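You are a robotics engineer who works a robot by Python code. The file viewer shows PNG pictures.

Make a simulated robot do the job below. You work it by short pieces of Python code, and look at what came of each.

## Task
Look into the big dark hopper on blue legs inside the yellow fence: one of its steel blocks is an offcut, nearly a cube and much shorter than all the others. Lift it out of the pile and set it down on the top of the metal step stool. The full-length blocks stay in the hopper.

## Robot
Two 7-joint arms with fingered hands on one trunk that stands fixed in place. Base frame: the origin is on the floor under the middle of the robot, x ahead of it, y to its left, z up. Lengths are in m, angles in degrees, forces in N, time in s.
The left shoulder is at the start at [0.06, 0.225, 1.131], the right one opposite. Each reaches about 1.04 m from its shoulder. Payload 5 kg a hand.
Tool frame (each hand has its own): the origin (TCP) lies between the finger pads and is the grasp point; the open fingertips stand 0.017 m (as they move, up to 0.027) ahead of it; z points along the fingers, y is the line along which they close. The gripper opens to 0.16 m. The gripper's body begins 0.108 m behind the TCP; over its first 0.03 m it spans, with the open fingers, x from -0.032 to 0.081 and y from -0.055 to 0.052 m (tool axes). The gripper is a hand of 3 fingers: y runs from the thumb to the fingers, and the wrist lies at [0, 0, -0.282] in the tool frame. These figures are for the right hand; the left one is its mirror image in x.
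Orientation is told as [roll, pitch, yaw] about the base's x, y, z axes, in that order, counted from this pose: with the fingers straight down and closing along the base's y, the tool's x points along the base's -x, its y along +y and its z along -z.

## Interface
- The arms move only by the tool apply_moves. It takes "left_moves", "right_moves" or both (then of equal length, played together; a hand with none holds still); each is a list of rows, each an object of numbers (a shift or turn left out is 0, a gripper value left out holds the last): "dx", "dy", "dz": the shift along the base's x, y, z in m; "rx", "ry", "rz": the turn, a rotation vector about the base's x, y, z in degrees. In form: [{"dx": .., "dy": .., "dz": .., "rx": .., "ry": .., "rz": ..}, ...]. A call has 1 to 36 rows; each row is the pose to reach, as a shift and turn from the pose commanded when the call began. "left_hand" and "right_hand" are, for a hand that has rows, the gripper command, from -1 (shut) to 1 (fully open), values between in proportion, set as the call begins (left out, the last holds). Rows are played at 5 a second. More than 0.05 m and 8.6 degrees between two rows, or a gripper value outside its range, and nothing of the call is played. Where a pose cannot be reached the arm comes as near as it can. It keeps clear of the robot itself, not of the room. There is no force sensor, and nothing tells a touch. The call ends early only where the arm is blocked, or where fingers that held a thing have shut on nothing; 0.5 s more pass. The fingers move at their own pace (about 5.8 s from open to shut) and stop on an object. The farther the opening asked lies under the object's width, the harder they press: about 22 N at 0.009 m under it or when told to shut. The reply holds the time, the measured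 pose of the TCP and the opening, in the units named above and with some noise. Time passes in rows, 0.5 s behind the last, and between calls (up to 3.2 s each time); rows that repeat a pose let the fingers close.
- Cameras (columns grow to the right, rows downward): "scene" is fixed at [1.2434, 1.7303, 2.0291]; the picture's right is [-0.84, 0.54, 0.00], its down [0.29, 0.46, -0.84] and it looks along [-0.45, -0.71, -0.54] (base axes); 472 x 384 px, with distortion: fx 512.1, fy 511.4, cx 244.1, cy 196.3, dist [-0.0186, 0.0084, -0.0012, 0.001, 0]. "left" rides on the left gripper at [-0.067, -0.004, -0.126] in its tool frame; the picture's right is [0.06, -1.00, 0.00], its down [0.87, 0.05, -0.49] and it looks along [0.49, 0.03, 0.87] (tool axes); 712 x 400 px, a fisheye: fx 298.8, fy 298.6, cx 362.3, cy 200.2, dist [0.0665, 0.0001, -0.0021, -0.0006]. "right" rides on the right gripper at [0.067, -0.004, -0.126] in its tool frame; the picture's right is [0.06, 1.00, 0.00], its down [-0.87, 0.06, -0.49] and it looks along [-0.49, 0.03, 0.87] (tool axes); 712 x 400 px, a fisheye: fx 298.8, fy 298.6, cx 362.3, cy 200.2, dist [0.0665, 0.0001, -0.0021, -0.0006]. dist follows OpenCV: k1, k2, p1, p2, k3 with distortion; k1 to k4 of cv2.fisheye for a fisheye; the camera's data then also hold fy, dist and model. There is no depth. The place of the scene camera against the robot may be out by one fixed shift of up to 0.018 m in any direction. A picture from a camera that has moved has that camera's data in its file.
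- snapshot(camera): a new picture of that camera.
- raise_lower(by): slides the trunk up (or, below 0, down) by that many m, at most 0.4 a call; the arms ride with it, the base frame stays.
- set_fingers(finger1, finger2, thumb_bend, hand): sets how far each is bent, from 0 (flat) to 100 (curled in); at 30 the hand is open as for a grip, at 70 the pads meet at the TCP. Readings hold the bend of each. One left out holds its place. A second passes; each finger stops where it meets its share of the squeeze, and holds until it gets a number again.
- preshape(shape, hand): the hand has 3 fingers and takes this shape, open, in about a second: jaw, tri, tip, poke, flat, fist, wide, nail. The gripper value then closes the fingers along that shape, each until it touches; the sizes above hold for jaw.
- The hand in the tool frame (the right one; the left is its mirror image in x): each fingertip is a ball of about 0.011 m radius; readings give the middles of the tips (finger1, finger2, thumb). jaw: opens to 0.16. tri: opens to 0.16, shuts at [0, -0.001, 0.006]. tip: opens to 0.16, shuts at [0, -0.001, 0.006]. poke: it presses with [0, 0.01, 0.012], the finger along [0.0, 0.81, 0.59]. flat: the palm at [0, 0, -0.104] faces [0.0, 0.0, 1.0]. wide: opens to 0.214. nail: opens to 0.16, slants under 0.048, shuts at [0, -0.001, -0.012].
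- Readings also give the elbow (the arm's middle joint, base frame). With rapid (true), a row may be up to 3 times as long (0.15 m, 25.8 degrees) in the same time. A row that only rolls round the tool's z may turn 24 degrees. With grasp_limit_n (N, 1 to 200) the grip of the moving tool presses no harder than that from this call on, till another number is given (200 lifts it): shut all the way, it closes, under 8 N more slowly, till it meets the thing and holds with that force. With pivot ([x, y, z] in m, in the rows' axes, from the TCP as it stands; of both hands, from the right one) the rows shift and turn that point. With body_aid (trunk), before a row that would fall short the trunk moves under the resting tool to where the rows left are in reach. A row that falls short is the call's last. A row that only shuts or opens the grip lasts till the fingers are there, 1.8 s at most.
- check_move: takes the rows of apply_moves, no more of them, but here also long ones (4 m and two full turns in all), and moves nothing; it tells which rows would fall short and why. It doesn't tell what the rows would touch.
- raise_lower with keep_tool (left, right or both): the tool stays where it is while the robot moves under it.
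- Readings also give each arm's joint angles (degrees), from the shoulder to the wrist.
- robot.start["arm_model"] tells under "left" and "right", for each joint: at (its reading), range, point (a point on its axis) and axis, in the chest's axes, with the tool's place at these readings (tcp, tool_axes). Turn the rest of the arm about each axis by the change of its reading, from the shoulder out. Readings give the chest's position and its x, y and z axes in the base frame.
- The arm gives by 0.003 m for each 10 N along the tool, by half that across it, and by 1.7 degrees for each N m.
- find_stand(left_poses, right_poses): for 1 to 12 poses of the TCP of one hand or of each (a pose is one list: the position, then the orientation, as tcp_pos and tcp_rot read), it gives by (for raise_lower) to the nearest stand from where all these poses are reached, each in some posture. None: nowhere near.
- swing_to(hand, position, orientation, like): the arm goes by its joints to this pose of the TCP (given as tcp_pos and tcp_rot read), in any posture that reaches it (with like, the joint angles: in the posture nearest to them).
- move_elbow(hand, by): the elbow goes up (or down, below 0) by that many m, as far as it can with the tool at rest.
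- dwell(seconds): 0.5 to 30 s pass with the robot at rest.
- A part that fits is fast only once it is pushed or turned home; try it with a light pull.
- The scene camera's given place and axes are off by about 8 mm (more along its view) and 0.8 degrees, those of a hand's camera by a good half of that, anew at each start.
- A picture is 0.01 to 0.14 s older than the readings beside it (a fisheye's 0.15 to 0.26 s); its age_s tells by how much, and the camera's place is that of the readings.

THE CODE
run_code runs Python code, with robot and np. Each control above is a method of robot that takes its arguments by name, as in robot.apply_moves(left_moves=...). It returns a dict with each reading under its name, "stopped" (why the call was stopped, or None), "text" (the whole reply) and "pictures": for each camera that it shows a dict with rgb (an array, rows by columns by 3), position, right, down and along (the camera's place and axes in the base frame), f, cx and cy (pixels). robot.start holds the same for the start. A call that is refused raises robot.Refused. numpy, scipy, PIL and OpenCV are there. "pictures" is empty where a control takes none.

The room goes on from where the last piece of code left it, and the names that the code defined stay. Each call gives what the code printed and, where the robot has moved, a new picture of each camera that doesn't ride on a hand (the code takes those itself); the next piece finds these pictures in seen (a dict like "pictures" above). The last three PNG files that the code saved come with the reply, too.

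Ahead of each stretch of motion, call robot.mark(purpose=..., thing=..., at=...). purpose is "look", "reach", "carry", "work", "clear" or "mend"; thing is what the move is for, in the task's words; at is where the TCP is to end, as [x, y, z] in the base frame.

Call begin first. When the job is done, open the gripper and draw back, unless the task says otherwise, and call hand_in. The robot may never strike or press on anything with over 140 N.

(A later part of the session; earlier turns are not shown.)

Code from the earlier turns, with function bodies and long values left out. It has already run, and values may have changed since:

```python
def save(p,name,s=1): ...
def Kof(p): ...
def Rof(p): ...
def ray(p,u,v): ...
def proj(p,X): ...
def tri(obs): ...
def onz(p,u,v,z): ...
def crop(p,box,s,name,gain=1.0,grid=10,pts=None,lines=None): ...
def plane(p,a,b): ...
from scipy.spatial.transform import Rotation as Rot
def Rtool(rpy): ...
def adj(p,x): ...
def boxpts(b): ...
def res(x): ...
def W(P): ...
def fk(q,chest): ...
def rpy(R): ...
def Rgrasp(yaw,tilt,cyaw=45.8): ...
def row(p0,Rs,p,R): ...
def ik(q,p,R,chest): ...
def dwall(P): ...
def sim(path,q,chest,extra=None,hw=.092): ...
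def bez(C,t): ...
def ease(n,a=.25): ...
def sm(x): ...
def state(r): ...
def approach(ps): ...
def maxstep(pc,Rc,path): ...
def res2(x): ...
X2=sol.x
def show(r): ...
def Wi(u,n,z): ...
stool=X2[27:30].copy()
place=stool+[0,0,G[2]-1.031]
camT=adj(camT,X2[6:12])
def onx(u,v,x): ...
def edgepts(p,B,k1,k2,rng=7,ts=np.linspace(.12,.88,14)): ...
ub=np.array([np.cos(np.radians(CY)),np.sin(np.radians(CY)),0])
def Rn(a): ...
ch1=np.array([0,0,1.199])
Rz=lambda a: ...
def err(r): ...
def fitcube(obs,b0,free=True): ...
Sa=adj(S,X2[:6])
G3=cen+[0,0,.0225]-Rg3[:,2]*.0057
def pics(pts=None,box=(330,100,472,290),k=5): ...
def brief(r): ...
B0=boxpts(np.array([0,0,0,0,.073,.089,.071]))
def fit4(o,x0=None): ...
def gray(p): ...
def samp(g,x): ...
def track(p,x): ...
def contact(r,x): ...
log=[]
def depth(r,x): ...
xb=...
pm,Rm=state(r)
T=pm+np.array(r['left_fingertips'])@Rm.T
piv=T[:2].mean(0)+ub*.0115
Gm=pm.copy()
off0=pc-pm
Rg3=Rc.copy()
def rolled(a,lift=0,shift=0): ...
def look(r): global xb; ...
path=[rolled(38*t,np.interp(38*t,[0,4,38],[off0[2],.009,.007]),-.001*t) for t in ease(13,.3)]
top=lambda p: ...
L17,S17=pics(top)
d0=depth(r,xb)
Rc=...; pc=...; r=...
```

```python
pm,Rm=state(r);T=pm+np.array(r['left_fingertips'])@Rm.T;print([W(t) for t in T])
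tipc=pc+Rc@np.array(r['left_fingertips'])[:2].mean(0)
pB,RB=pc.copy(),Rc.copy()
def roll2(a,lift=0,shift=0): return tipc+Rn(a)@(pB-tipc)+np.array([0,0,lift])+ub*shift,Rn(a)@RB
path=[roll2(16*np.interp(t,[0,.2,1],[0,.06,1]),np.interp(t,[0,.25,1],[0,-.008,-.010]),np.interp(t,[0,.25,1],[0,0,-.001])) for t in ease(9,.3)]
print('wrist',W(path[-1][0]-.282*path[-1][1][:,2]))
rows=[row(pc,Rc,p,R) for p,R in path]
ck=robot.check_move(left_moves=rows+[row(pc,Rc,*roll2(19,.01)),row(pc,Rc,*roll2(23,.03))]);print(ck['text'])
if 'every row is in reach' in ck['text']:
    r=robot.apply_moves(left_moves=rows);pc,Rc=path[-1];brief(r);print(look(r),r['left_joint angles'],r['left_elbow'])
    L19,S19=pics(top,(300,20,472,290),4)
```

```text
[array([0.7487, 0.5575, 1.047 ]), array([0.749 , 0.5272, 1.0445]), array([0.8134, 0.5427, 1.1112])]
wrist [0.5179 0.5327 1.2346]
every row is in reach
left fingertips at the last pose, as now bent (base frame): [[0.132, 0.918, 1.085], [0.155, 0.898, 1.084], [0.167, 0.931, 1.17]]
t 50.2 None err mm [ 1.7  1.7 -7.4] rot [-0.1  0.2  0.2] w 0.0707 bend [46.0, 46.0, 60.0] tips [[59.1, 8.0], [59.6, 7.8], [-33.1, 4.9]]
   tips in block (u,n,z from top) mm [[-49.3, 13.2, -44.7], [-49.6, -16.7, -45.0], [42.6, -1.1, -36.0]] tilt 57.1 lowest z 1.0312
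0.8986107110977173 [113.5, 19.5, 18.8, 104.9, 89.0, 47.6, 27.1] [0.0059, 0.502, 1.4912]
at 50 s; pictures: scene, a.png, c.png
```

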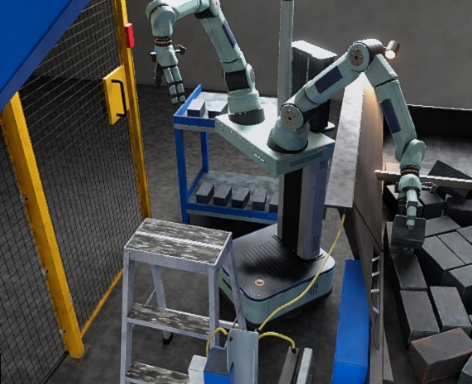

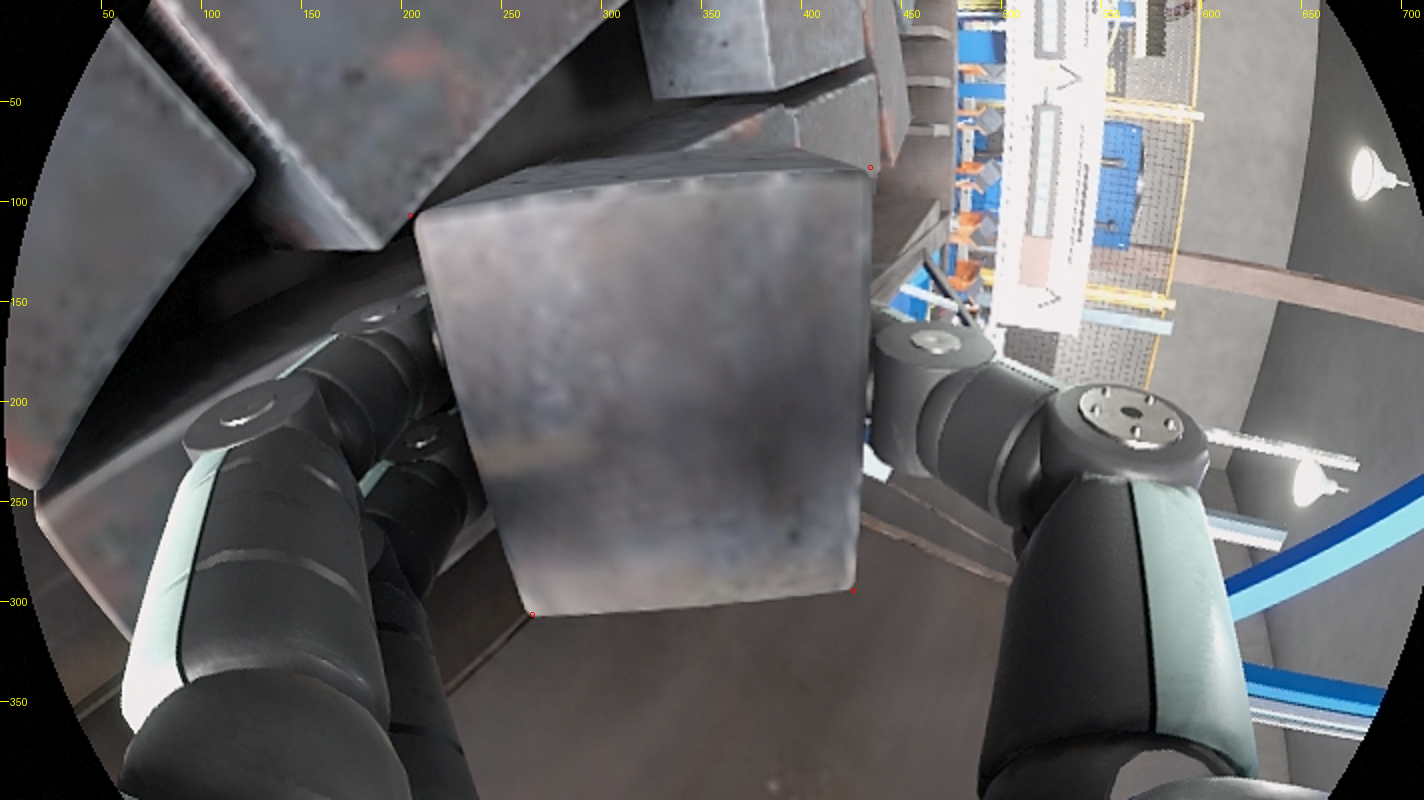

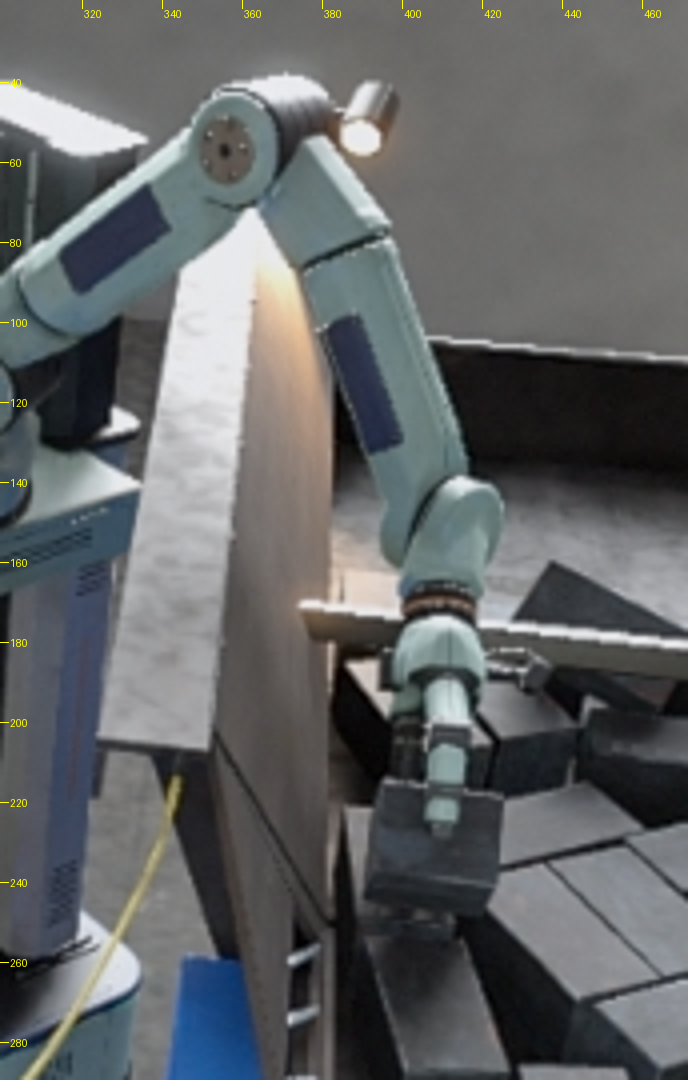

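```python
tex=samp(gray(L19),xb)
robot.mark(purpose='carry',thing='offcut steel block',at=[float(v) for v in place])
path=[roll2(16+7*t,-.010+.035*t,-.001) for t in ease(8,.45)]
r=robot.apply_moves(left_moves=[row(pc,Rc,p,R) for p,R in path]);pc,Rc=path[-1];brief(r);print(look(r),r['left_joint angles'],r['left_elbow'])
L20,S20=pics(top,(300,20,472,290),4)
```

```text
t 52.0 None err mm [  4.2   0.5 -11.2] rot [0.  0.4 0.1] w 0.0724 bend [44.0, 43.0, 61.0] tips [[62.8, 7.2], [63.0, 6.3], [-28.6, 3.0]]
   tips in block (u,n,z from top) mm [[-51.3, 15.2, -46.4], [-50.8, -14.4, -48.0], [39.6, 2.2, -34.0]] tilt 61.6 lowest z 1.0645
0.2905675768852234 [109.3, 17.3, 10.8, 107.5, 91.7, 59.3, 20.1] [0.0151, 0.4932, 1.4957]
at 52 s; pictures: scene, a.png, c.png
```

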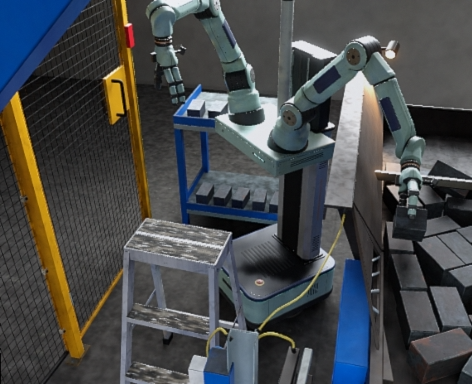

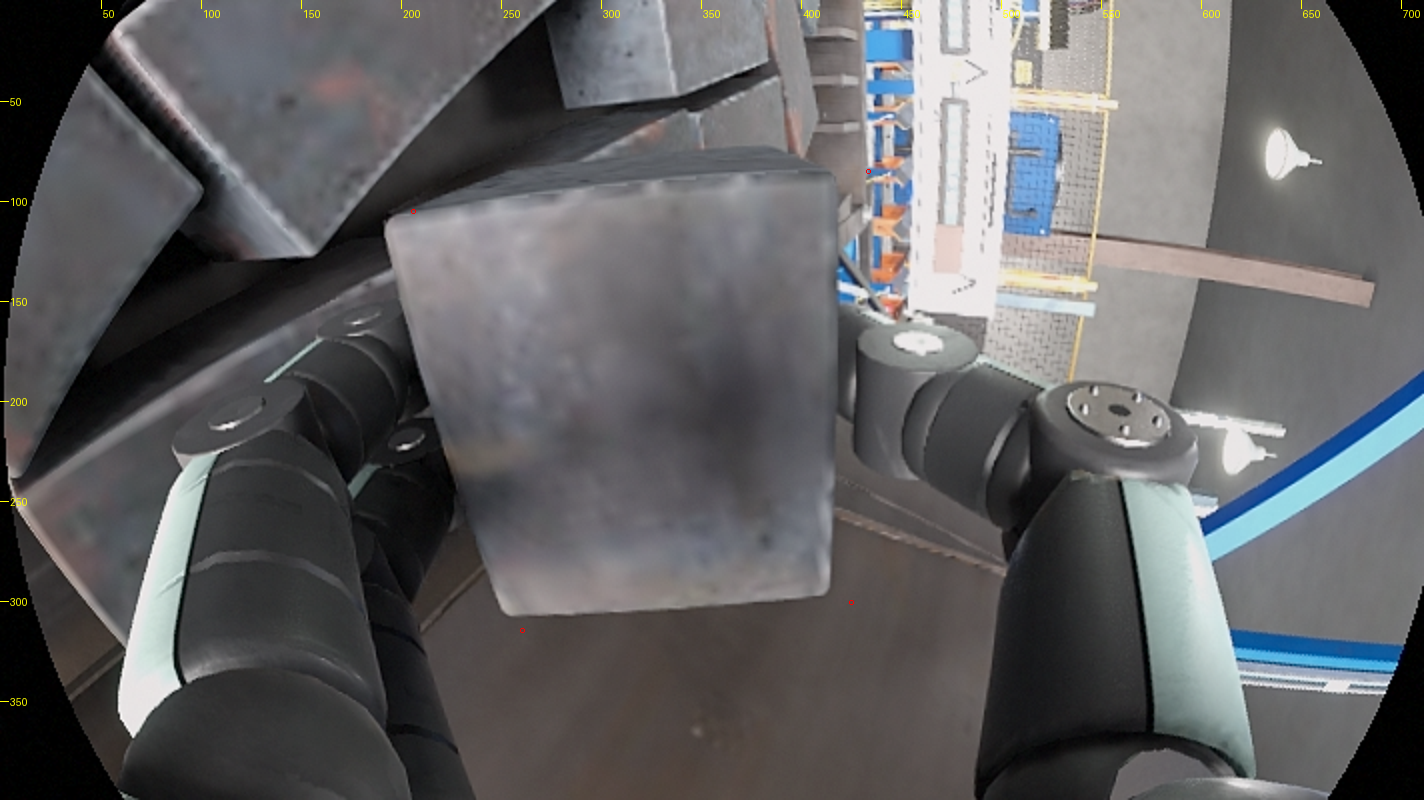

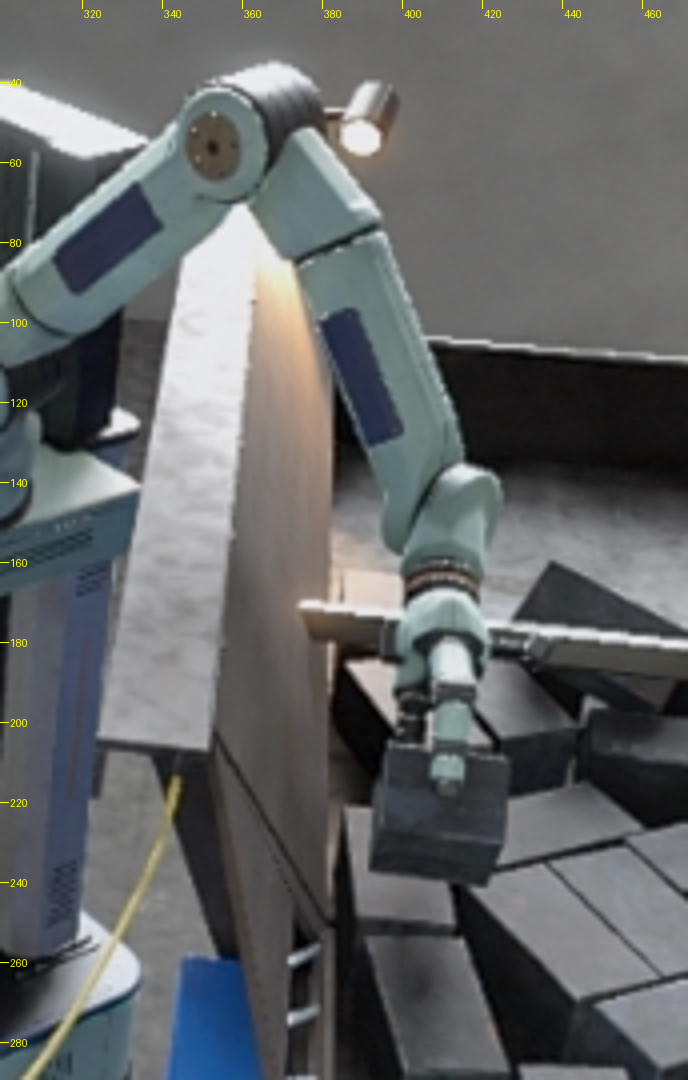

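```python
xb=fit4({'B':(191,107),'C':(418,84),'D':(415.5,298),'A':(252,309)})
for i in range(3):xb,cc=track(L20,xb)
contact(r,xb);print(cc);tex=samp(gray(L20),xb)
def look(r):
    global xb
    im=robot.snapshot(camera='left')['pictures']['left'];g=gray(im)
    c=[xb+[dx,dy,dz,0,0,0] for dx in(-.002,0,.002) for dy in np.arange(-.014,.0141,.001) for dz in(-.002,0,.002,.004)]
    xb=max(c,key=lambda y:np.mean(samp(g,y)*tex))
    for i in range(3):xb,cc=track(im,xb)
    contact(r,xb);log.append((r,im,xb));return cc
r=robot.dwell(seconds=1.0);brief(r);print(look(r));show(r)
L21,S21=pics(top,(300,20,472,290),4)
```

```text
tips in block (u,n,z from top) mm [[-47.6, 12.8, -44.0], [-47.6, -16.8, -43.9], [43.6, -0.8, -35.0]] tilt 64.4 lowest z 1.0610
0.9279820322990417
t 53.0 None err mm [  2.6   0.5 -10.7] rot [0.  0.4 0.2] w 0.0724 bend [44.0, 43.0, 61.0] tips [[62.8, 7.2], [63.0, 6.3], [-28.6, 3.0]]
   tips in block (u,n,z from top) mm [[-47.4, 12.9, -44.0], [-47.4, -16.7, -43.9], [43.8, -0.8, -35.1]] tilt 64.4 lowest z 1.0613
0.982276201248169
None {'time_s': 53.0, 'left_tcp_pos': [0.1551, 0.9202, 1.1244], 'left_tcp_rot': [-67.6, -0.8, 136.5], 'left_width': 0.0724, 'left_shape': 'jaw', 'left_bend': [44.0, 43.0, 61.0], 'left_fingertips': [[-0.0145, 0.0628, 0.0072], [0.0151, 0.063, 0.0063], [-0.0003, -0.0286, 0.003]], 'left_joint angles': [109.3, 17.4, 10.8, 107.5, 91.8, 59.3, 20.1], 'left_elbow': [0.0151, 0.4932, 1.4957], 'chest position': [0.0015, 0.003, 1.1995]}
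at 53 s; pictures: scene, a.png, c.png
```

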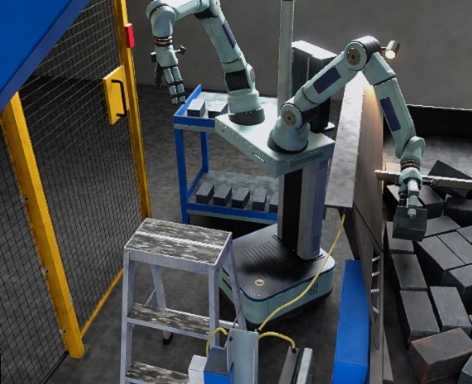

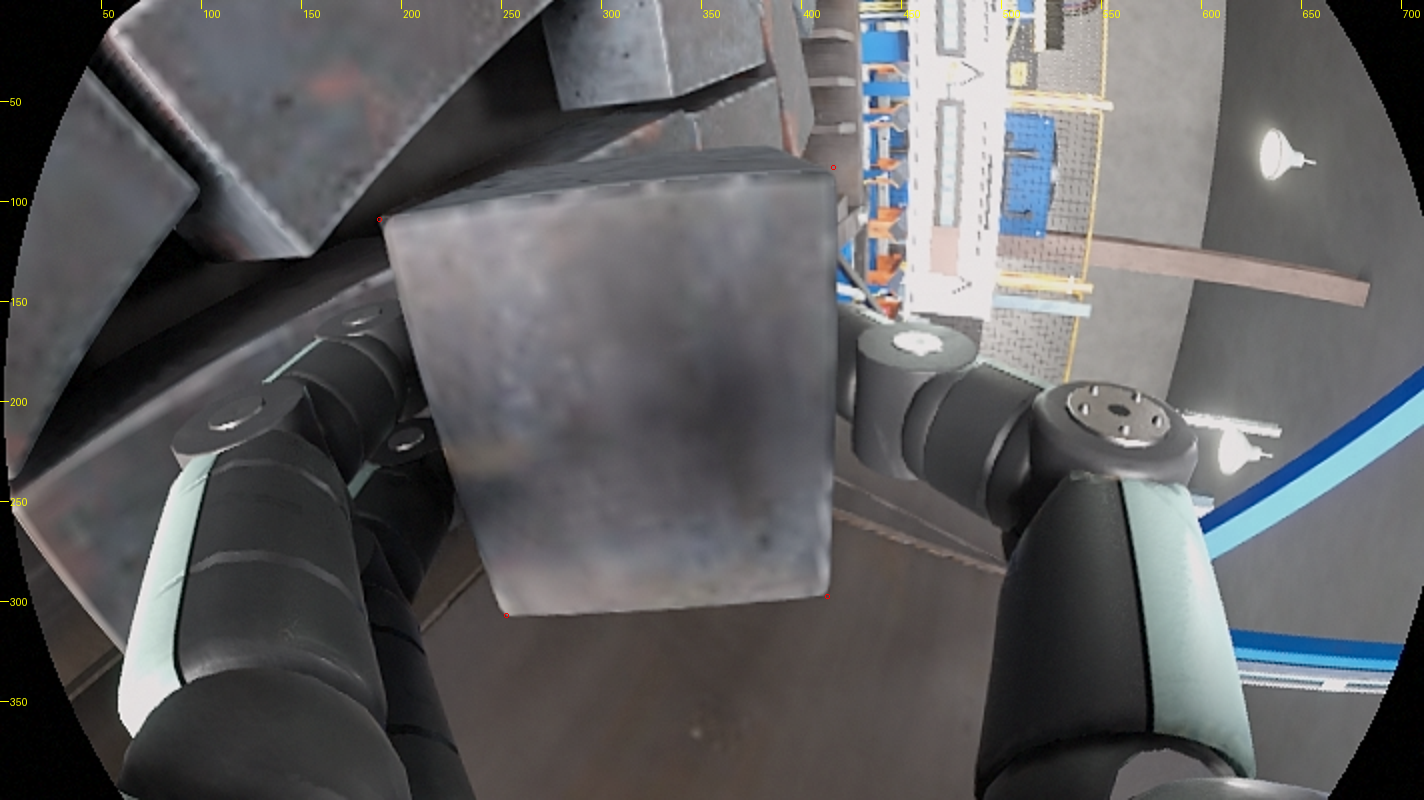

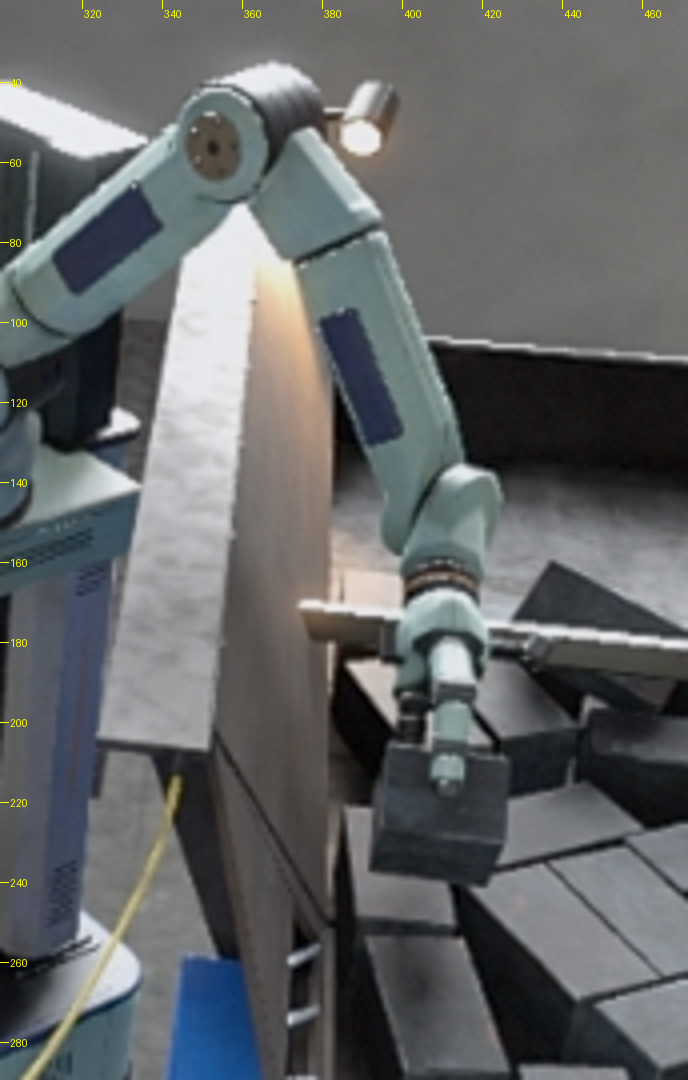

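```python
def blockT(): return np.array([xb[:3]+Rot.from_rotvec(xb[3:]).as_matrix()@v for v in B0.values()])
extra=np.vstack([blockT(),[[x,.08,z] for x in(-.028,.028) for z in(-.065,-.025,.01)],[[.06,0,-.13]]])
def arc(C,E):
    ts=np.linspace(0,1,400);P=np.array([bez(C,t) for t in ts]);s_=np.r_[0,np.cumsum(np.linalg.norm(np.diff(P,axis=0),axis=1))]
    print('length',s_[-1]);return [bez(C,np.interp(e*s_[-1],s_,ts)) for e in E]
RA=Rc.copy();print(W(pc))
M1=Wi(.80,.47,1.395)
E1=ease(18,.35)
path1=[(p,Rz(-18*sm((e-.25)/.75))@Rn(7*min(1,e*2))@RA) for p,e in zip(arc([pc,pc+[0,0,.14],Wi(.79,.535,1.37),M1],E1),E1)]
M2=Wi(.682,-.215,1.01)
E2=ease(36,.25)
path2=[(p,Rz(-18-74.3*sm(e/.8))@Rn(7)@RA) for p,e in zip(arc([M1,Wi(.80,.25,1.43),Wi(.73,-.08,1.42),Wi(.682,-.215,1.33),M2],E2),E2)]
print(maxstep(pc,Rc,path1+path2))
q=sim((path1+path2)[1::2],r['left_joint angles'],ch1,extra,hw=.06)
PP=np.array([p for p,R in path1+path2]);WW=np.array([p-.282*R[:,2] for p,R in path1+path2])
crop(S21,(100,20,472,384),3,'a.png',1.3,50,lines=[proj(Sa,PP),proj(Sa,WW)])
R2=robot.snapshot(camera='right')['pictures']['right'];R2a=adj(R2,X2[12:18])
crop(R2,(300,0,712,400),3,'b.png',1.4,50,lines=[proj(R2a,PP[25:]),proj(R2a,WW[25:])])
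```

```text
[0.7578 0.5405 1.1351]
length 0.2877682186375511
length 0.9424881758486635
[0.0349 5.1543]
[0.154 0.918 1.143] [110.  16.  11. 107.  91.  60.  22.] e0.000 elb [0.02 0.49 1.5 ] arm 0.103 hand 0.058 0.037
[0.154 0.918 1.166] [110.  14.  11. 107.  90.  61.  24.] e0.000 elb [0.02 0.48 1.51] arm 0.108 hand 0.068 0.047
[0.156 0.919 1.205] [111.  11.  11. 106.  88.  62.  28.] e0.000 elb [0.03 0.46 1.53] arm 0.114 hand 0.086 0.065
[0.162 0.921 1.254] [111.   9.  11. 103.  83.  65.  33.] e0.000 elb [0.03 0.45 1.53] arm 0.119 hand 0.106 0.085
[0.172 0.923 1.302] [112.   8.  11.  96.  74.  71.  39.] e0.000 elb [0.03 0.44 1.54] arm 0.120 hand 0.123 0.101
[0.189 0.92  1.348] [112.   8.  11.  88.  65.  77.  46.] e0.000 elb [0.03 0.44 1.54] arm 0.120 hand 0.133 0.109
[0.211 0.912 1.379] [111.   7.  11.  84.  61.  79.  50.] e0.000 elb [0.04 0.44 1.54] arm 0.122 hand 0.129 0.108
[0.228 0.902 1.392] [110.   5.  12.  84.  61.  79.  52.] e0.000 elb [0.04 0.43 1.55] arm 0.125 hand 0.123 0.105
[0.233 0.898 1.395] [110.   5.  12.  85.  61.  78.  52.] e0.000 elb [0.04 0.43 1.55] arm 0.127 hand 0.120 0.104
[0.239 0.893 1.396] [110.   4.  12.  86.  62.  78.  52.] e0.000 elb [0.05 0.42 1.55] arm 0.129 hand 0.116 0.099
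[0.255 0.876 1.399] [109.   1.  13.  90.  63.  77.  52.] e0.000 elb [0.05 0.41 1.56] arm 0.134 hand 0.106 0.088
[0.281 0.848 1.404] [108.  -3.  14.  94.  64.  76.  51.] e0.000 elb [0.06 0.38 1.57] arm 0.139 hand 0.098 0.079
[0.316 0.806 1.408] [107.  -7.  16.  99.  64.  76.  50.] e0.000 elb [0.07 0.36 1.58] arm 0.145 hand 0.101 0.083
[0.358 0.754 1.411] [105. -10.  18. 102.  63.  79.  48.] e0.000 elb [0.08 0.34 1.59] arm 0.149 hand 0.104 0.086
[0.401 0.698 1.41 ] [102. -11.  20. 105.  60.  82.  46.] e0.000 elb [0.08 0.33 1.59] arm 0.151 hand 0.114 0.092
[0.441 0.642 1.405] [ 98. -11.  23. 105.  56.  85.  43.] e0.000 elb [0.08 0.32 1.59] arm 0.151 hand 0.154 0.113
[0.481 0.585 1.394] [ 95.  -9.  27. 106.  52.  87.  41.] e0.000 elb [0.08 0.34 1.59] arm 0.149 hand 0.191 0.146
[0.518 0.528 1.377] [ 91.  -6.  32. 106.  49.  86.  40.] e0.000 elb [0.08 0.36 1.58] arm 0.146 hand 0.213 0.193
[0.552 0.474 1.351] [ 86.  -0.  38. 106.  46.  81.  40.] e0.000 elb [0.09 0.39 1.57] arm 0.141 hand 0.248 0.247
[0.582 0.424 1.312] [ 81.   7.  42. 106.  44.  74.  40.] e0.000 elb [0.1  0.43 1.54] arm 0.135 hand 0.289 0.287
[0.606 0.384 1.261] [ 76.  16.  44. 108.  43.  66.  38.] e0.000 elb [0.12 0.47 1.51] arm 0.128 hand 0.327 0.311
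[0.621 0.356 1.199] [ 72.  24.  44. 110.  45.  57.  34.] e0.000 elb [0.14 0.51 1.48] arm 0.121 hand 0.358 0.337
[0.63  0.339 1.133] [ 70.  32.  43. 112.  49.  50.  28.] e0.000 elb [0.16 0.54 1.43] arm 0.109 hand 0.384 0.362
[0.633 0.333 1.08 ] [ 70.  39.  42. 112.  50.  46.  23.] e0.000 elb [0.18 0.56 1.39] arm 0.095 hand 0.406 0.384
[0.634 0.331 1.041] [ 70.  44.  41. 111.  51.  44.  19.] e0.000 elb [0.19 0.57 1.36] arm 0.077 hand 0.422 0.401
[0.634 0.33  1.018] [ 70.  47.  40. 110.  50.  43.  18.] e0.000 elb [0.19 0.58 1.34] arm 0.061 hand 0.433 0.412
[0.634 0.33  1.01 ] [ 70.  48.  40. 109.  50.  43.  17.] e0.000 elb [0.19 0.58 1.33] arm 0.057 hand 0.437 0.416
at 53 s; pictures: a.png, b.png
```

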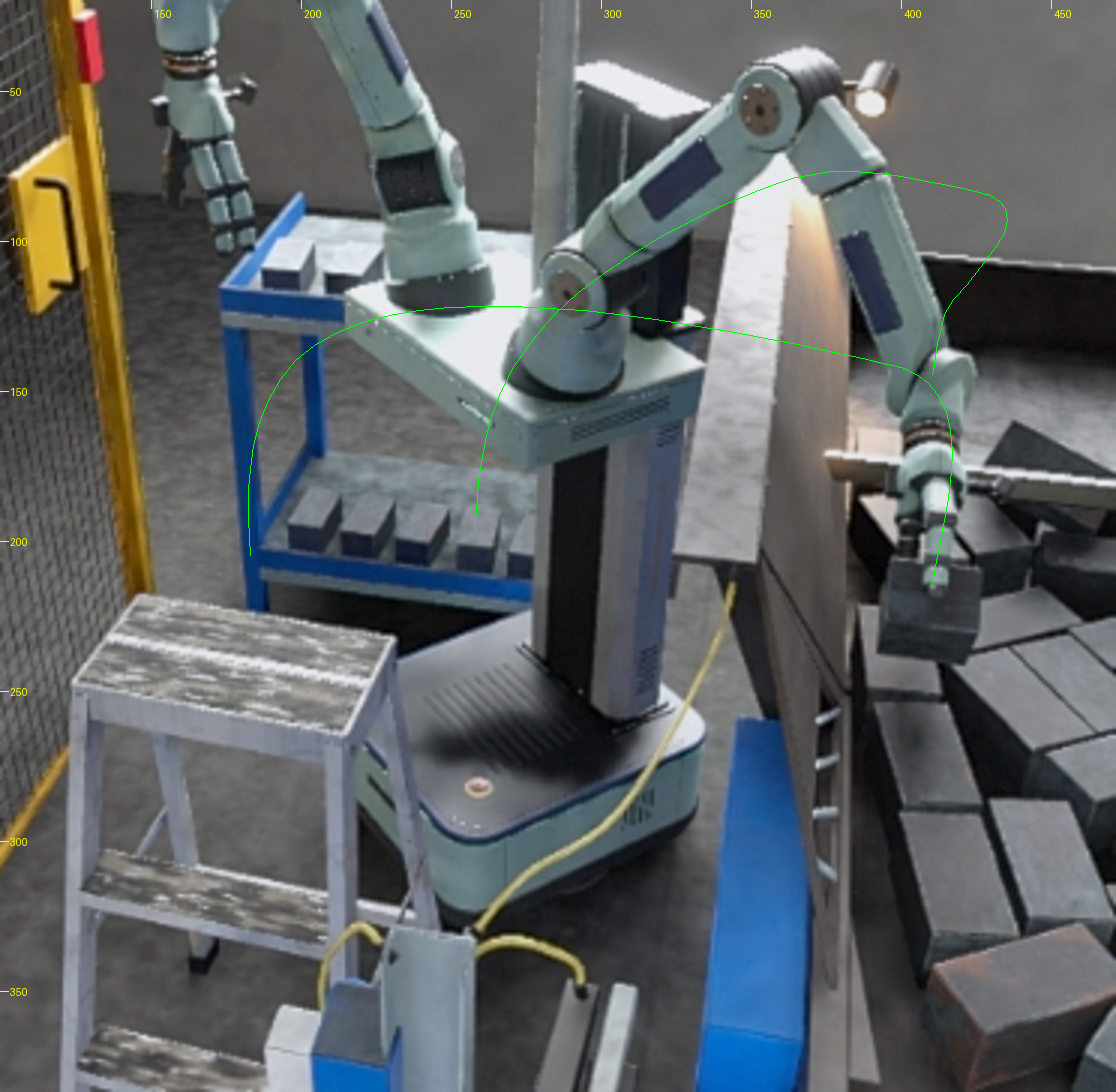

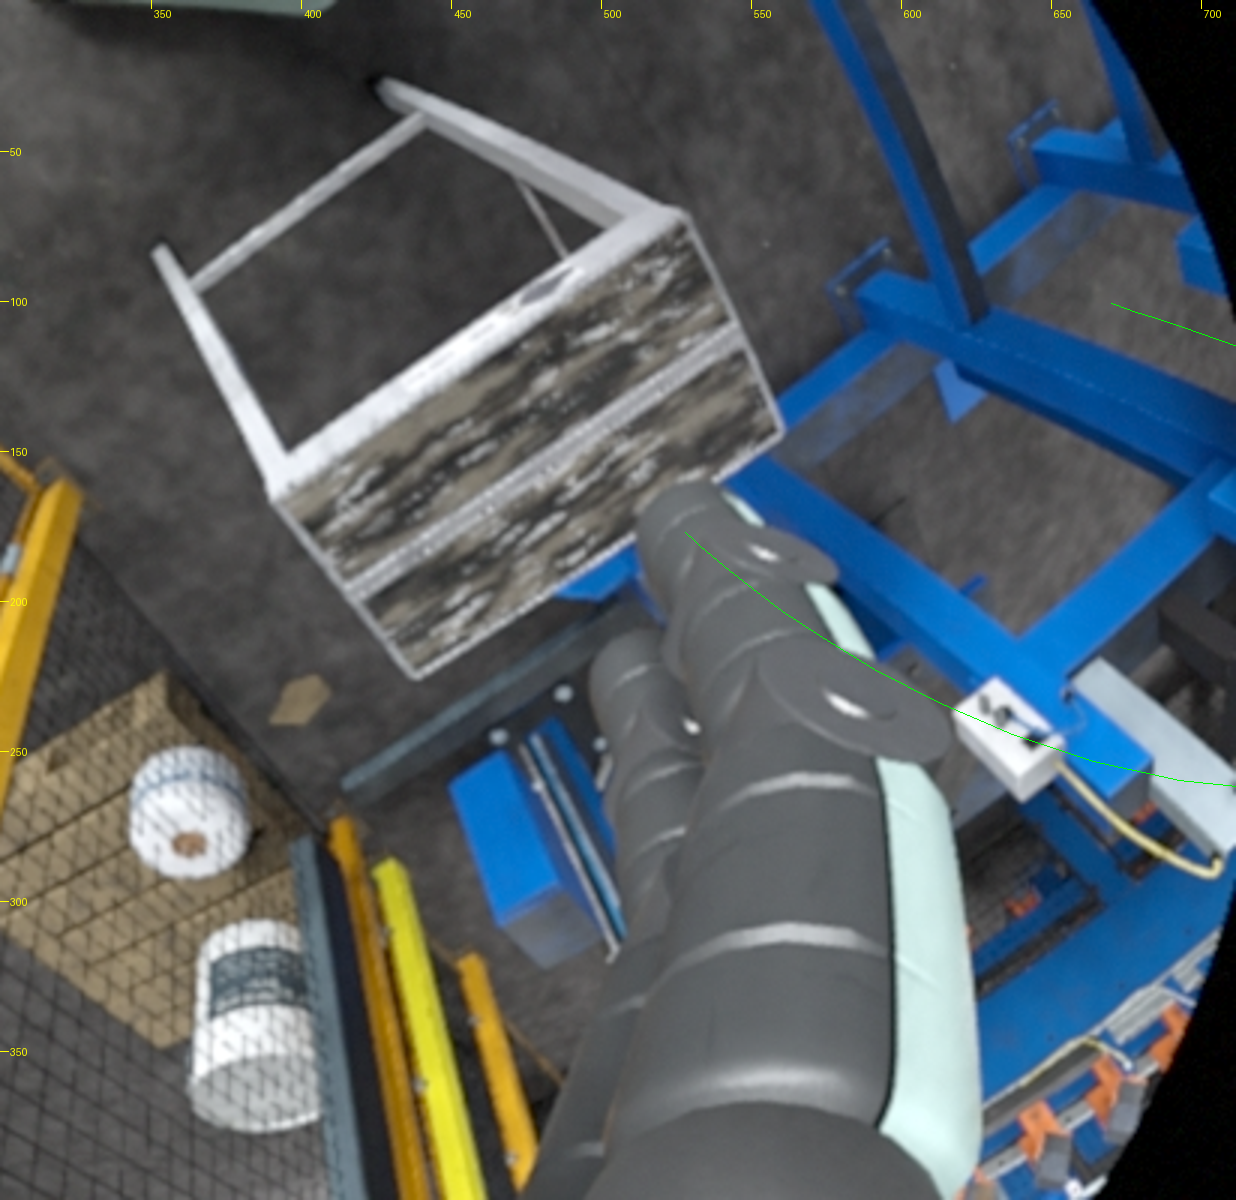

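```python
def quiet(path,q):
    o=[]
    for p,R in path:
        qn,e=ik(q,p,R,ch1);dq=abs(qn-q).max();q=qn;P,t,Rt=fk(q,ch1)
        arm=min(dwall(a+(b-a)*k) for a,b in [(P[1],P[3]),(P[3],P[5]),(P[5],t-.1*Rt[:,2])] for k in np.linspace(0,1,8))
        o.append((arm,abs(q[5]),dq,q[0],q[3],e))
    o=np.array(o);print('arm min %.3f |q6| min %.0f dq max %.0f q1 max %.0f q4 max %.0f e %.3f'%(o[:,0].min(),o[:,1].min(),o[:,2].max(),o[:,3].max(),o[:,4].max(),o[:,5].max()),np.round(q),np.round(P[3],2));return q
q1_=quiet(path1[1::2],np.array(r['left_joint angles']))
for Y,k in[(-50,.6),(-60,.6),(-60,.8),(-70,.6),(-70,.8)]:
    dv=Rz(Y)@ub;M2=stool-dv*.03;M2[2]=1.01
    p2=[(p,Rz(-18+(Y+18)*sm(e/k))@Rn(7)@RA) for p,e in zip(arc([M1,Wi(.80,.25,1.43),Wi(.75,-.08,1.42),M2+[0,0,.32],M2],E2),E2)]
    print(Y,k);q=quiet(p2[1::2],q1_)
    dn=[(M2+[0,0,-.05],Rz(Y)@Rn(0)@RA),(M2+[0,0,-.10],Rz(Y)@Rn(-8)@RA)]
    q=quiet(dn,q)
    q=quiet([(M2+[0,0,-.11]+dv*.03*a/60,Rz(Y)@Rn(-a)@RA) for a in(15,25,35,45,55,64)],q)
```

```text
arm min 0.105 |q6| min 60 dq max 9 q1 max 112 q4 max 107 e 0.000 [110.   5.  12.  85.  61.  78.  52.] [0.04 0.43 1.55]
length 0.9521273115855026
-50 0.6
arm min 0.129 |q6| min 51 dq max 33 q1 max 161 q4 max 144 e 0.000 [161. -57. 130. 140. 126. 110. -19.] [0.4  0.21 1.42]
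arm min 0.165 |q6| min 89 dq max 12 q1 max 162 q4 max 138 e 0.000 [162. -62. 132. 134. 134.  89.  -8.] [0.42 0.2  1.38]
arm min 0.165 |q6| min 5 dq max 33 q1 max 194 q4 max 131 e 0.000 [194. -47. 190.  92. 150. -50.  32.] [0.37 0.38 1.4 ]
length 0.9492257957656507
-60 0.6
arm min 0.089 |q6| min 42 dq max 29 q1 max 110 q4 max 139 e 0.000 [ 64.  46.  38. 136. 129.  60. -57.] [0.22 0.57 1.35]
arm min 0.096 |q6| min 50 dq max 8 q1 max 60 q4 max 133 e 0.000 [ 55.  49.  29. 130. 144.  50. -59.] [0.26 0.55 1.33]
arm min 0.136 |q6| min 5 dq max 24 q1 max 48 q4 max 128 e 0.000 [-18.  54. -41.  92. 211. -42. -28.] [0.39 0.22 1.43]
length 0.9492257957656507
-60 0.8
arm min 0.083 |q6| min 41 dq max 30 q1 max 110 q4 max 139 e 0.000 [ 65.  47.  39. 136. 130.  59. -58.] [0.21 0.57 1.34]
arm min 0.090 |q6| min 50 dq max 8 q1 max 61 q4 max 133 e 0.000 [ 56.  50.  30. 130. 145.  50. -61.] [0.26 0.55 1.33]
arm min 0.133 |q6| min 5 dq max 25 q1 max 49 q4 max 128 e 0.000 [-19.  55. -42.  92. 213. -42. -29.] [0.39 0.21 1.42]
length 0.9468285674894326
-70 0.6
arm min 0.089 |q6| min 42 dq max 20 q1 max 110 q4 max 132 e 0.000 [ 66.  44.  36. 129. 111.  48. -36.] [0.2  0.57 1.36]
arm min 0.094 |q6| min 38 dq max 8 q1 max 62 q4 max 127 e 0.000 [ 56.  47.  26. 125. 126.  38. -41.] [0.25 0.55 1.34]
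arm min 0.135 |q6| min 6 dq max 16 q1 max 49 q4 max 123 e 0.000 [ -2.  47. -14.  92. 176. -41. -11.] [0.38 0.31 1.43]
length 0.9468285674894326
-70 0.8
arm min 0.083 |q6| min 41 dq max 21 q1 max 110 q4 max 132 e 0.000 [ 68.  45.  38. 129. 112.  46. -37.] [0.2  0.57 1.35]
arm min 0.087 |q6| min 37 dq max 8 q1 max 63 q4 max 127 e 0.000 [ 57.  48.  27. 125. 127.  37. -42.] [0.25 0.55 1.34]
arm min 0.132 |q6| min 5 dq max 16 q1 max 50 q4 max 123 e 0.000 [ -2.  48. -16.  92. 177. -41. -13.] [0.38 0.31 1.43]
at 53 s; pictures: none, as the robot has not moved
```

```python
def elbow_up(q,p,R,by=1):
    z0=fk(q,ch1)[0][3][2]
    for it in range(80):
        P,t,Rt=fk(q,ch1);J=np.zeros((6,7));g=np.zeros(7)
        for i in range(7):
            qq=q.copy();qq[i]+=.01;P2,t2,R2_=fk(qq,ch1);J[:,i]=np.r_[t2-t,.3*Rot.from_matrix(R2_@Rt.T).as_rotvec()]/.01;g[i]=(P2[3][2]-P[3][2])/.01
        n_=np.linalg.svd(J)[2][-1];sl_=g@n_
        if abs(sl_)<5e-5 or P[3][2]-z0>by:break
        q,_=ik(q+n_*np.sign(sl_)*2,p,R,ch1)
    print('  elbow up',np.round(q),np.round(P[3],2),'by %.3f'%(P[3][2]-z0));return q
def finish(Y,q,z0,up):
    dv=Rz(Y)@ub;M=stool-dv*.03;R_=Rz(Y)@Rn(7)@RA
    at=lambda z:np.r_[M[:2],z]
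    if up:q=elbow_up(q,at(z0),R_)
    q=quiet([(at(z),Rz(Y)@Rn(np.interp(z,[.91,1.0],[-8,7]))@RA) for z in np.linspace(z0,.91,8)[1:]],q)
    q=quiet([(at(.90)+dv*.03*a/60,Rz(Y)@Rn(-a)@RA) for a in(15,25,35,45,55,64)],q)
for Y,k in[(-82,1.),(-92,1.),(-105,1.)]:
    dv=Rz(Y)@ub;M2=stool-dv*.03;M2[2]=1.12
    p2=[(p,Rz(-18+(Y+18)*e)@Rn(7)@RA) for p,e in zip(arc([M1,Wi(.80,.25,1.43),Wi(.75,-.08,1.42),M2+[0,0,.22],M2],E2),E2)]
    print(Y,k);q=quiet(p2[1::2],q1_)
    for up in(0,1):finish(Y,q,1.12,up)
```

```text
length 0.8584536228468143
-82 1.0
arm min 0.100 |q6| min 35 dq max 13 q1 max 110 q4 max 125 e 0.000 [ 76.  34.  52. 122.  76.  35.  11.] [0.15 0.55 1.42]
arm min 0.032 |q6| min 18 dq max 6 q1 max 76 q4 max 122 e 0.000 [ 68.  53.  40. 116.  92.  18. -10.] [0.21 0.58 1.3 ]
arm min 0.086 |q6| min 1 dq max 15 q1 max 62 q4 max 115 e 0.000 [ 28.  50.  29.  92. 139. -58.   9.] [0.36 0.43 1.37]
  elbow up [  7.  27. -34. 122.  78.  81.  -1.] [0.27 0.39 1.5 ] by 0.082
arm min 0.165 |q6| min 77 dq max 5 q1 max 16 q4 max 122 e 0.000 [ 10.  50. -35. 116.  88.  77. -10.] [0.38 0.38 1.39]
arm min 0.165 |q6| min 44 dq max 21 q1 max 4 q4 max 115 e 0.000 [-29.  68. -66.  92.  41.  58.  79.] [0.41 0.12 1.38]
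length 0.8573151789987875
-92 1.0
arm min 0.103 |q6| min 44 dq max 11 q1 max 110 q4 max 118 e 0.000 [ 72.  35.  47. 112.  49.  45.  28.] [0.17 0.55 1.41]
arm min 0.041 |q6| min 28 dq max 4 q1 max 72 q4 max 112 e 0.000 [ 63.  52.  34. 107.  49.  28.  25.] [0.23 0.57 1.31]
arm min 0.109 |q6| min 21 dq max 18 q1 max 56 q4 max 107 e 0.000 [-17.  54. -41.  91.  12.  44.  95.] [0.39 0.23 1.42]
  elbow up [ 13.  30. -30. 112.  63.  86.   4.] [0.28 0.4  1.48] by 0.072
arm min 0.164 |q6| min 77 dq max 4 q1 max 21 q4 max 112 e 0.000 [ 14.  51. -32. 107.  73.  77.  -5.] [0.38 0.4  1.38]
arm min 0.165 |q6| min 50 dq max 16 q1 max 8 q4 max 107 e 0.000 [-29.  68. -65.  91.  40.  58.  69.] [0.41 0.13 1.38]
length 0.8569509713925108
-105 1.0
arm min 0.102 |q6| min 58 dq max 10 q1 max 110 q4 max 108 e 0.000 [65. 40. 42. 98. 25. 62. 38.] [0.2  0.55 1.39]
arm min 0.057 |q6| min 45 dq max 4 q1 max 65 q4 max 98 e 0.000 [58. 54. 30. 94. 21. 45. 38.] [0.26 0.56 1.3 ]
arm min 0.117 |q6| min 33 dq max 14 q1 max 52 q4 max 98 e 0.000 [ -8.  50. -26.  91.  -6.  42.  96.] [0.39 0.28 1.43]
  elbow up [ 18.  36. -25.  98.  46.  97.   7.] [0.3  0.42 1.45] by 0.067
arm min 0.164 |q6| min 82 dq max 5 q1 max 24 q4 max 98 e 0.000 [ 18.  54. -29.  94.  55.  82.   1.] [0.38 0.41 1.36]
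arm min 0.165 |q6| min 55 dq max 12 q1 max 12 q4 max 98 e 0.000 [-27.  66. -63.  91.  38.  58.  58.] [0.41 0.14 1.39]
at 53 s; pictures: none, as the robot has not moved
```

```python
rows=[row(pc,Rc,p,R) for p,R in path1]
ck=robot.check_move(left_moves=rows);print(ck['text'])
if 'every row is in reach' in ck['text']:
    r=robot.apply_moves(left_moves=rows);pc,Rc=path1[-1];brief(r);print(look(r),r['left_joint angles'],r['left_elbow'],r['chest position'])
    L22,S22=pics(top,(250,0,472,290),3)
```

```text
every row is in reach
left fingertips at the last pose, as now bent (base frame): [[0.217, 0.907, 1.333], [0.232, 0.88, 1.333], [0.243, 0.903, 1.422]]
t 56.9 None err mm [  3.6   1.3 -10.6] rot [-0.2  0.7  0.2] w 0.0728 bend [43.0, 43.0, 62.0] tips [[64.6, 5.8], [65.1, 6.6], [-27.2, 4.3]]
   tips in block (u,n,z from top) mm [[-47.7, 14.4, -42.3], [-48.1, -15.7, -44.5], [44.0, -0.3, -37.0]] tilt 71.6 lowest z 1.3219
0.7532405257225037 [105.8, 4.6, 7.7, 86.1, 61.7, 78.3, 51.7] [0.0449, 0.4254, 1.5477] [0.0016, 0.0029, 1.1995]
at 57 s; pictures: scene, a.png, c.png
```

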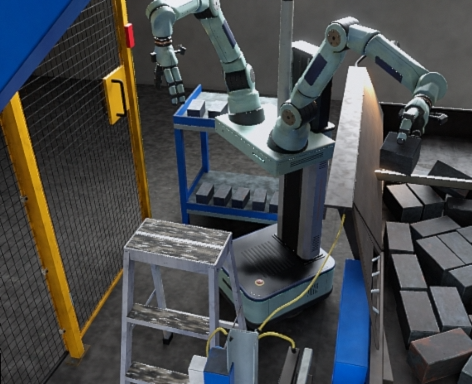

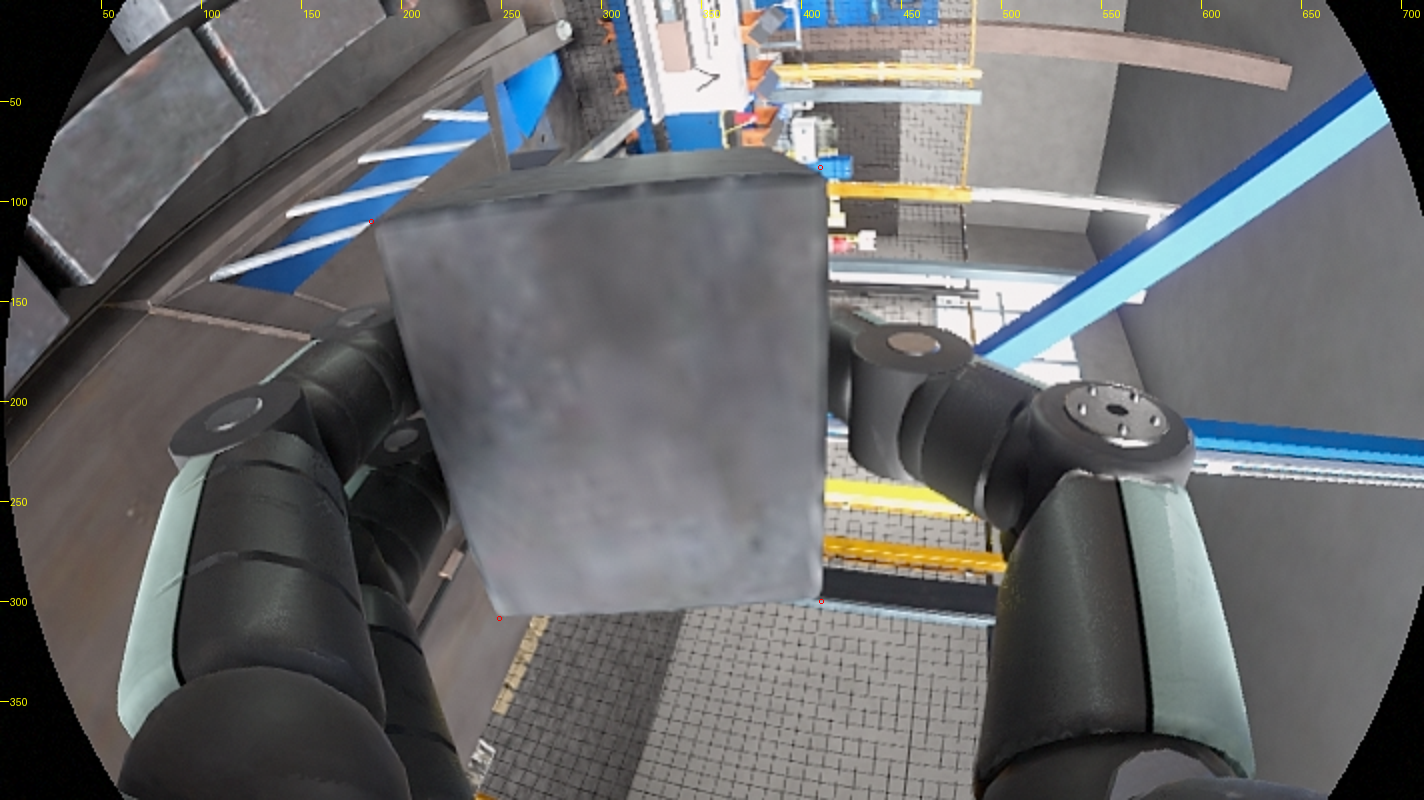

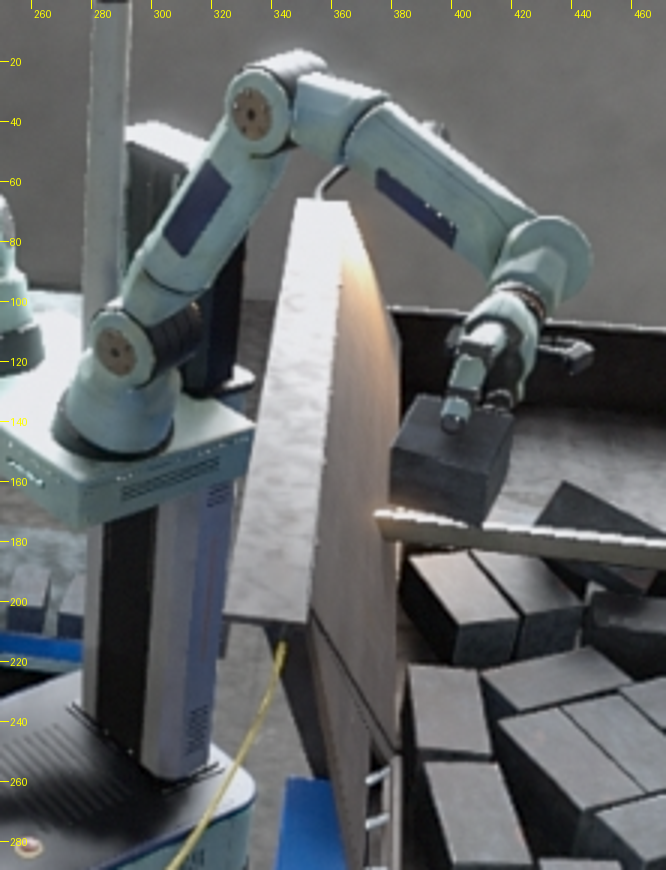

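```python
tex=samp(gray(L22),xb)
Y=-100;dv=Rz(Y)@ub;M2=stool-dv*.05;M2[2]=1.11
path2=[(p,Rz(-18+(Y+18)*e)@Rn(7)@RA) for p,e in zip(arc([M1,Wi(.80,.25,1.41),Wi(.75,-.08,1.40),M2+[0,0,.21],M2],E2),E2)]
extra=np.vstack([blockT(),[[x,.08,z] for x in(-.028,.028) for z in(-.065,-.025,.01)],[[.06,0,-.13]]])
print(maxstep(pc,Rc,path2));q=sim(path2[2::3],r['left_joint angles'],ch1,extra,hw=.06)
rows=[row(pc,Rc,p,R) for p,R in path2]
ck=robot.check_move(left_moves=rows);print(ck['text'])
if 'every row is in reach' in ck['text']:
    r=robot.apply_moves(left_moves=rows);pc,Rc=path2[-1];brief(r);print(look(r),r['left_joint angles'],r['left_elbow'],r['chest position'])
    L23,S23=pics(lambda p:np.vstack([top(p),proj(adj(p,X2[6:12]),[boxpts(np.r_[X2[27:33],.04])[k] for k in 'ABCD'])]),(100,20,400,300),4)
```

```text
length 0.8339930362068786
[0.0309 3.037 ]
[0.244 0.887 1.396] [106.   4.   8.  86.  61.  80.  51.] e0.000 elb [0.05 0.42 1.55] arm 0.129 hand 0.111 0.094
[0.276 0.853 1.398] [104.   1.   9.  89.  60.  82.  49.] e0.000 elb [0.05 0.41 1.56] arm 0.134 hand 0.094 0.075
[0.327 0.796 1.4  ] [102.  -2.  12.  94.  57.  84.  47.] e0.000 elb [0.06 0.38 1.57] arm 0.139 hand 0.093 0.075
[0.386 0.724 1.398] [ 98.  -6.  16. 100.  55.  85.  44.] e0.000 elb [0.07 0.36 1.58] arm 0.144 hand 0.094 0.074
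[0.443 0.651 1.392] [ 94.  -8.  20. 104.  54.  85.  42.] e0.000 elb [0.07 0.35 1.58] arm 0.147 hand 0.142 0.098
[0.496 0.577 1.378] [ 90.  -8.  26. 107.  54.  82.  41.] e0.000 elb [0.08 0.34 1.58] arm 0.148 hand 0.183 0.151
[0.545 0.502 1.354] [ 85.  -5.  33. 110.  55.  76.  40.] e0.000 elb [0.08 0.36 1.58] arm 0.146 hand 0.224 0.223
[0.588 0.431 1.312] [ 80.   3.  40. 112.  55.  68.  38.] e0.000 elb [0.09 0.4  1.56] arm 0.140 hand 0.280 0.296
[0.616 0.377 1.244] [ 74.  15.  42. 112.  52.  59.  35.] e0.000 elb [0.12 0.47 1.51] arm 0.130 hand 0.333 0.326
[0.627 0.354 1.171] [ 69.  28.  41. 108.  44.  57.  33.] e0.000 elb [0.16 0.52 1.46] arm 0.118 hand 0.368 0.342
[0.628 0.349 1.125] [ 67.  35.  39. 105.  37.  59.  31.] e0.000 elb [0.18 0.54 1.42] arm 0.109 hand 0.387 0.351
[0.628 0.349 1.11 ] [ 67.  37.  38. 103.  35.  60.  31.] e0.000 elb [0.19 0.55 1.4 ] arm 0.105 hand 0.394 0.354
every row is in reach
left fingertips at the last pose, as now bent (base frame): [[0.634, 0.367, 1.046], [0.611, 0.348, 1.046], [0.634, 0.34, 1.136]]
t 64.5 None err mm [ 1.4 -1.3 -8.8] rot [0.3 0.3 0.4] w 0.0728 bend [42.0, 42.0, 62.0] tips [[66.3, 6.4], [66.5, 6.3], [-25.1, 4.2]]
   tips in block (u,n,z from top) mm [[-49.0, 14.6, -42.3], [-49.2, -15.5, -43.1], [42.3, -1.4, -37.8]] tilt 73.1 lowest z 1.0391
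0.7533525228500366 [67.3, 37.9, 39.2, 103.4, 34.5, 58.2, 31.5] [0.187, 0.5514, 1.3955] [0.0026, 0.0013, 1.1989]
at 64 s; pictures: scene, a.png, c.png
```

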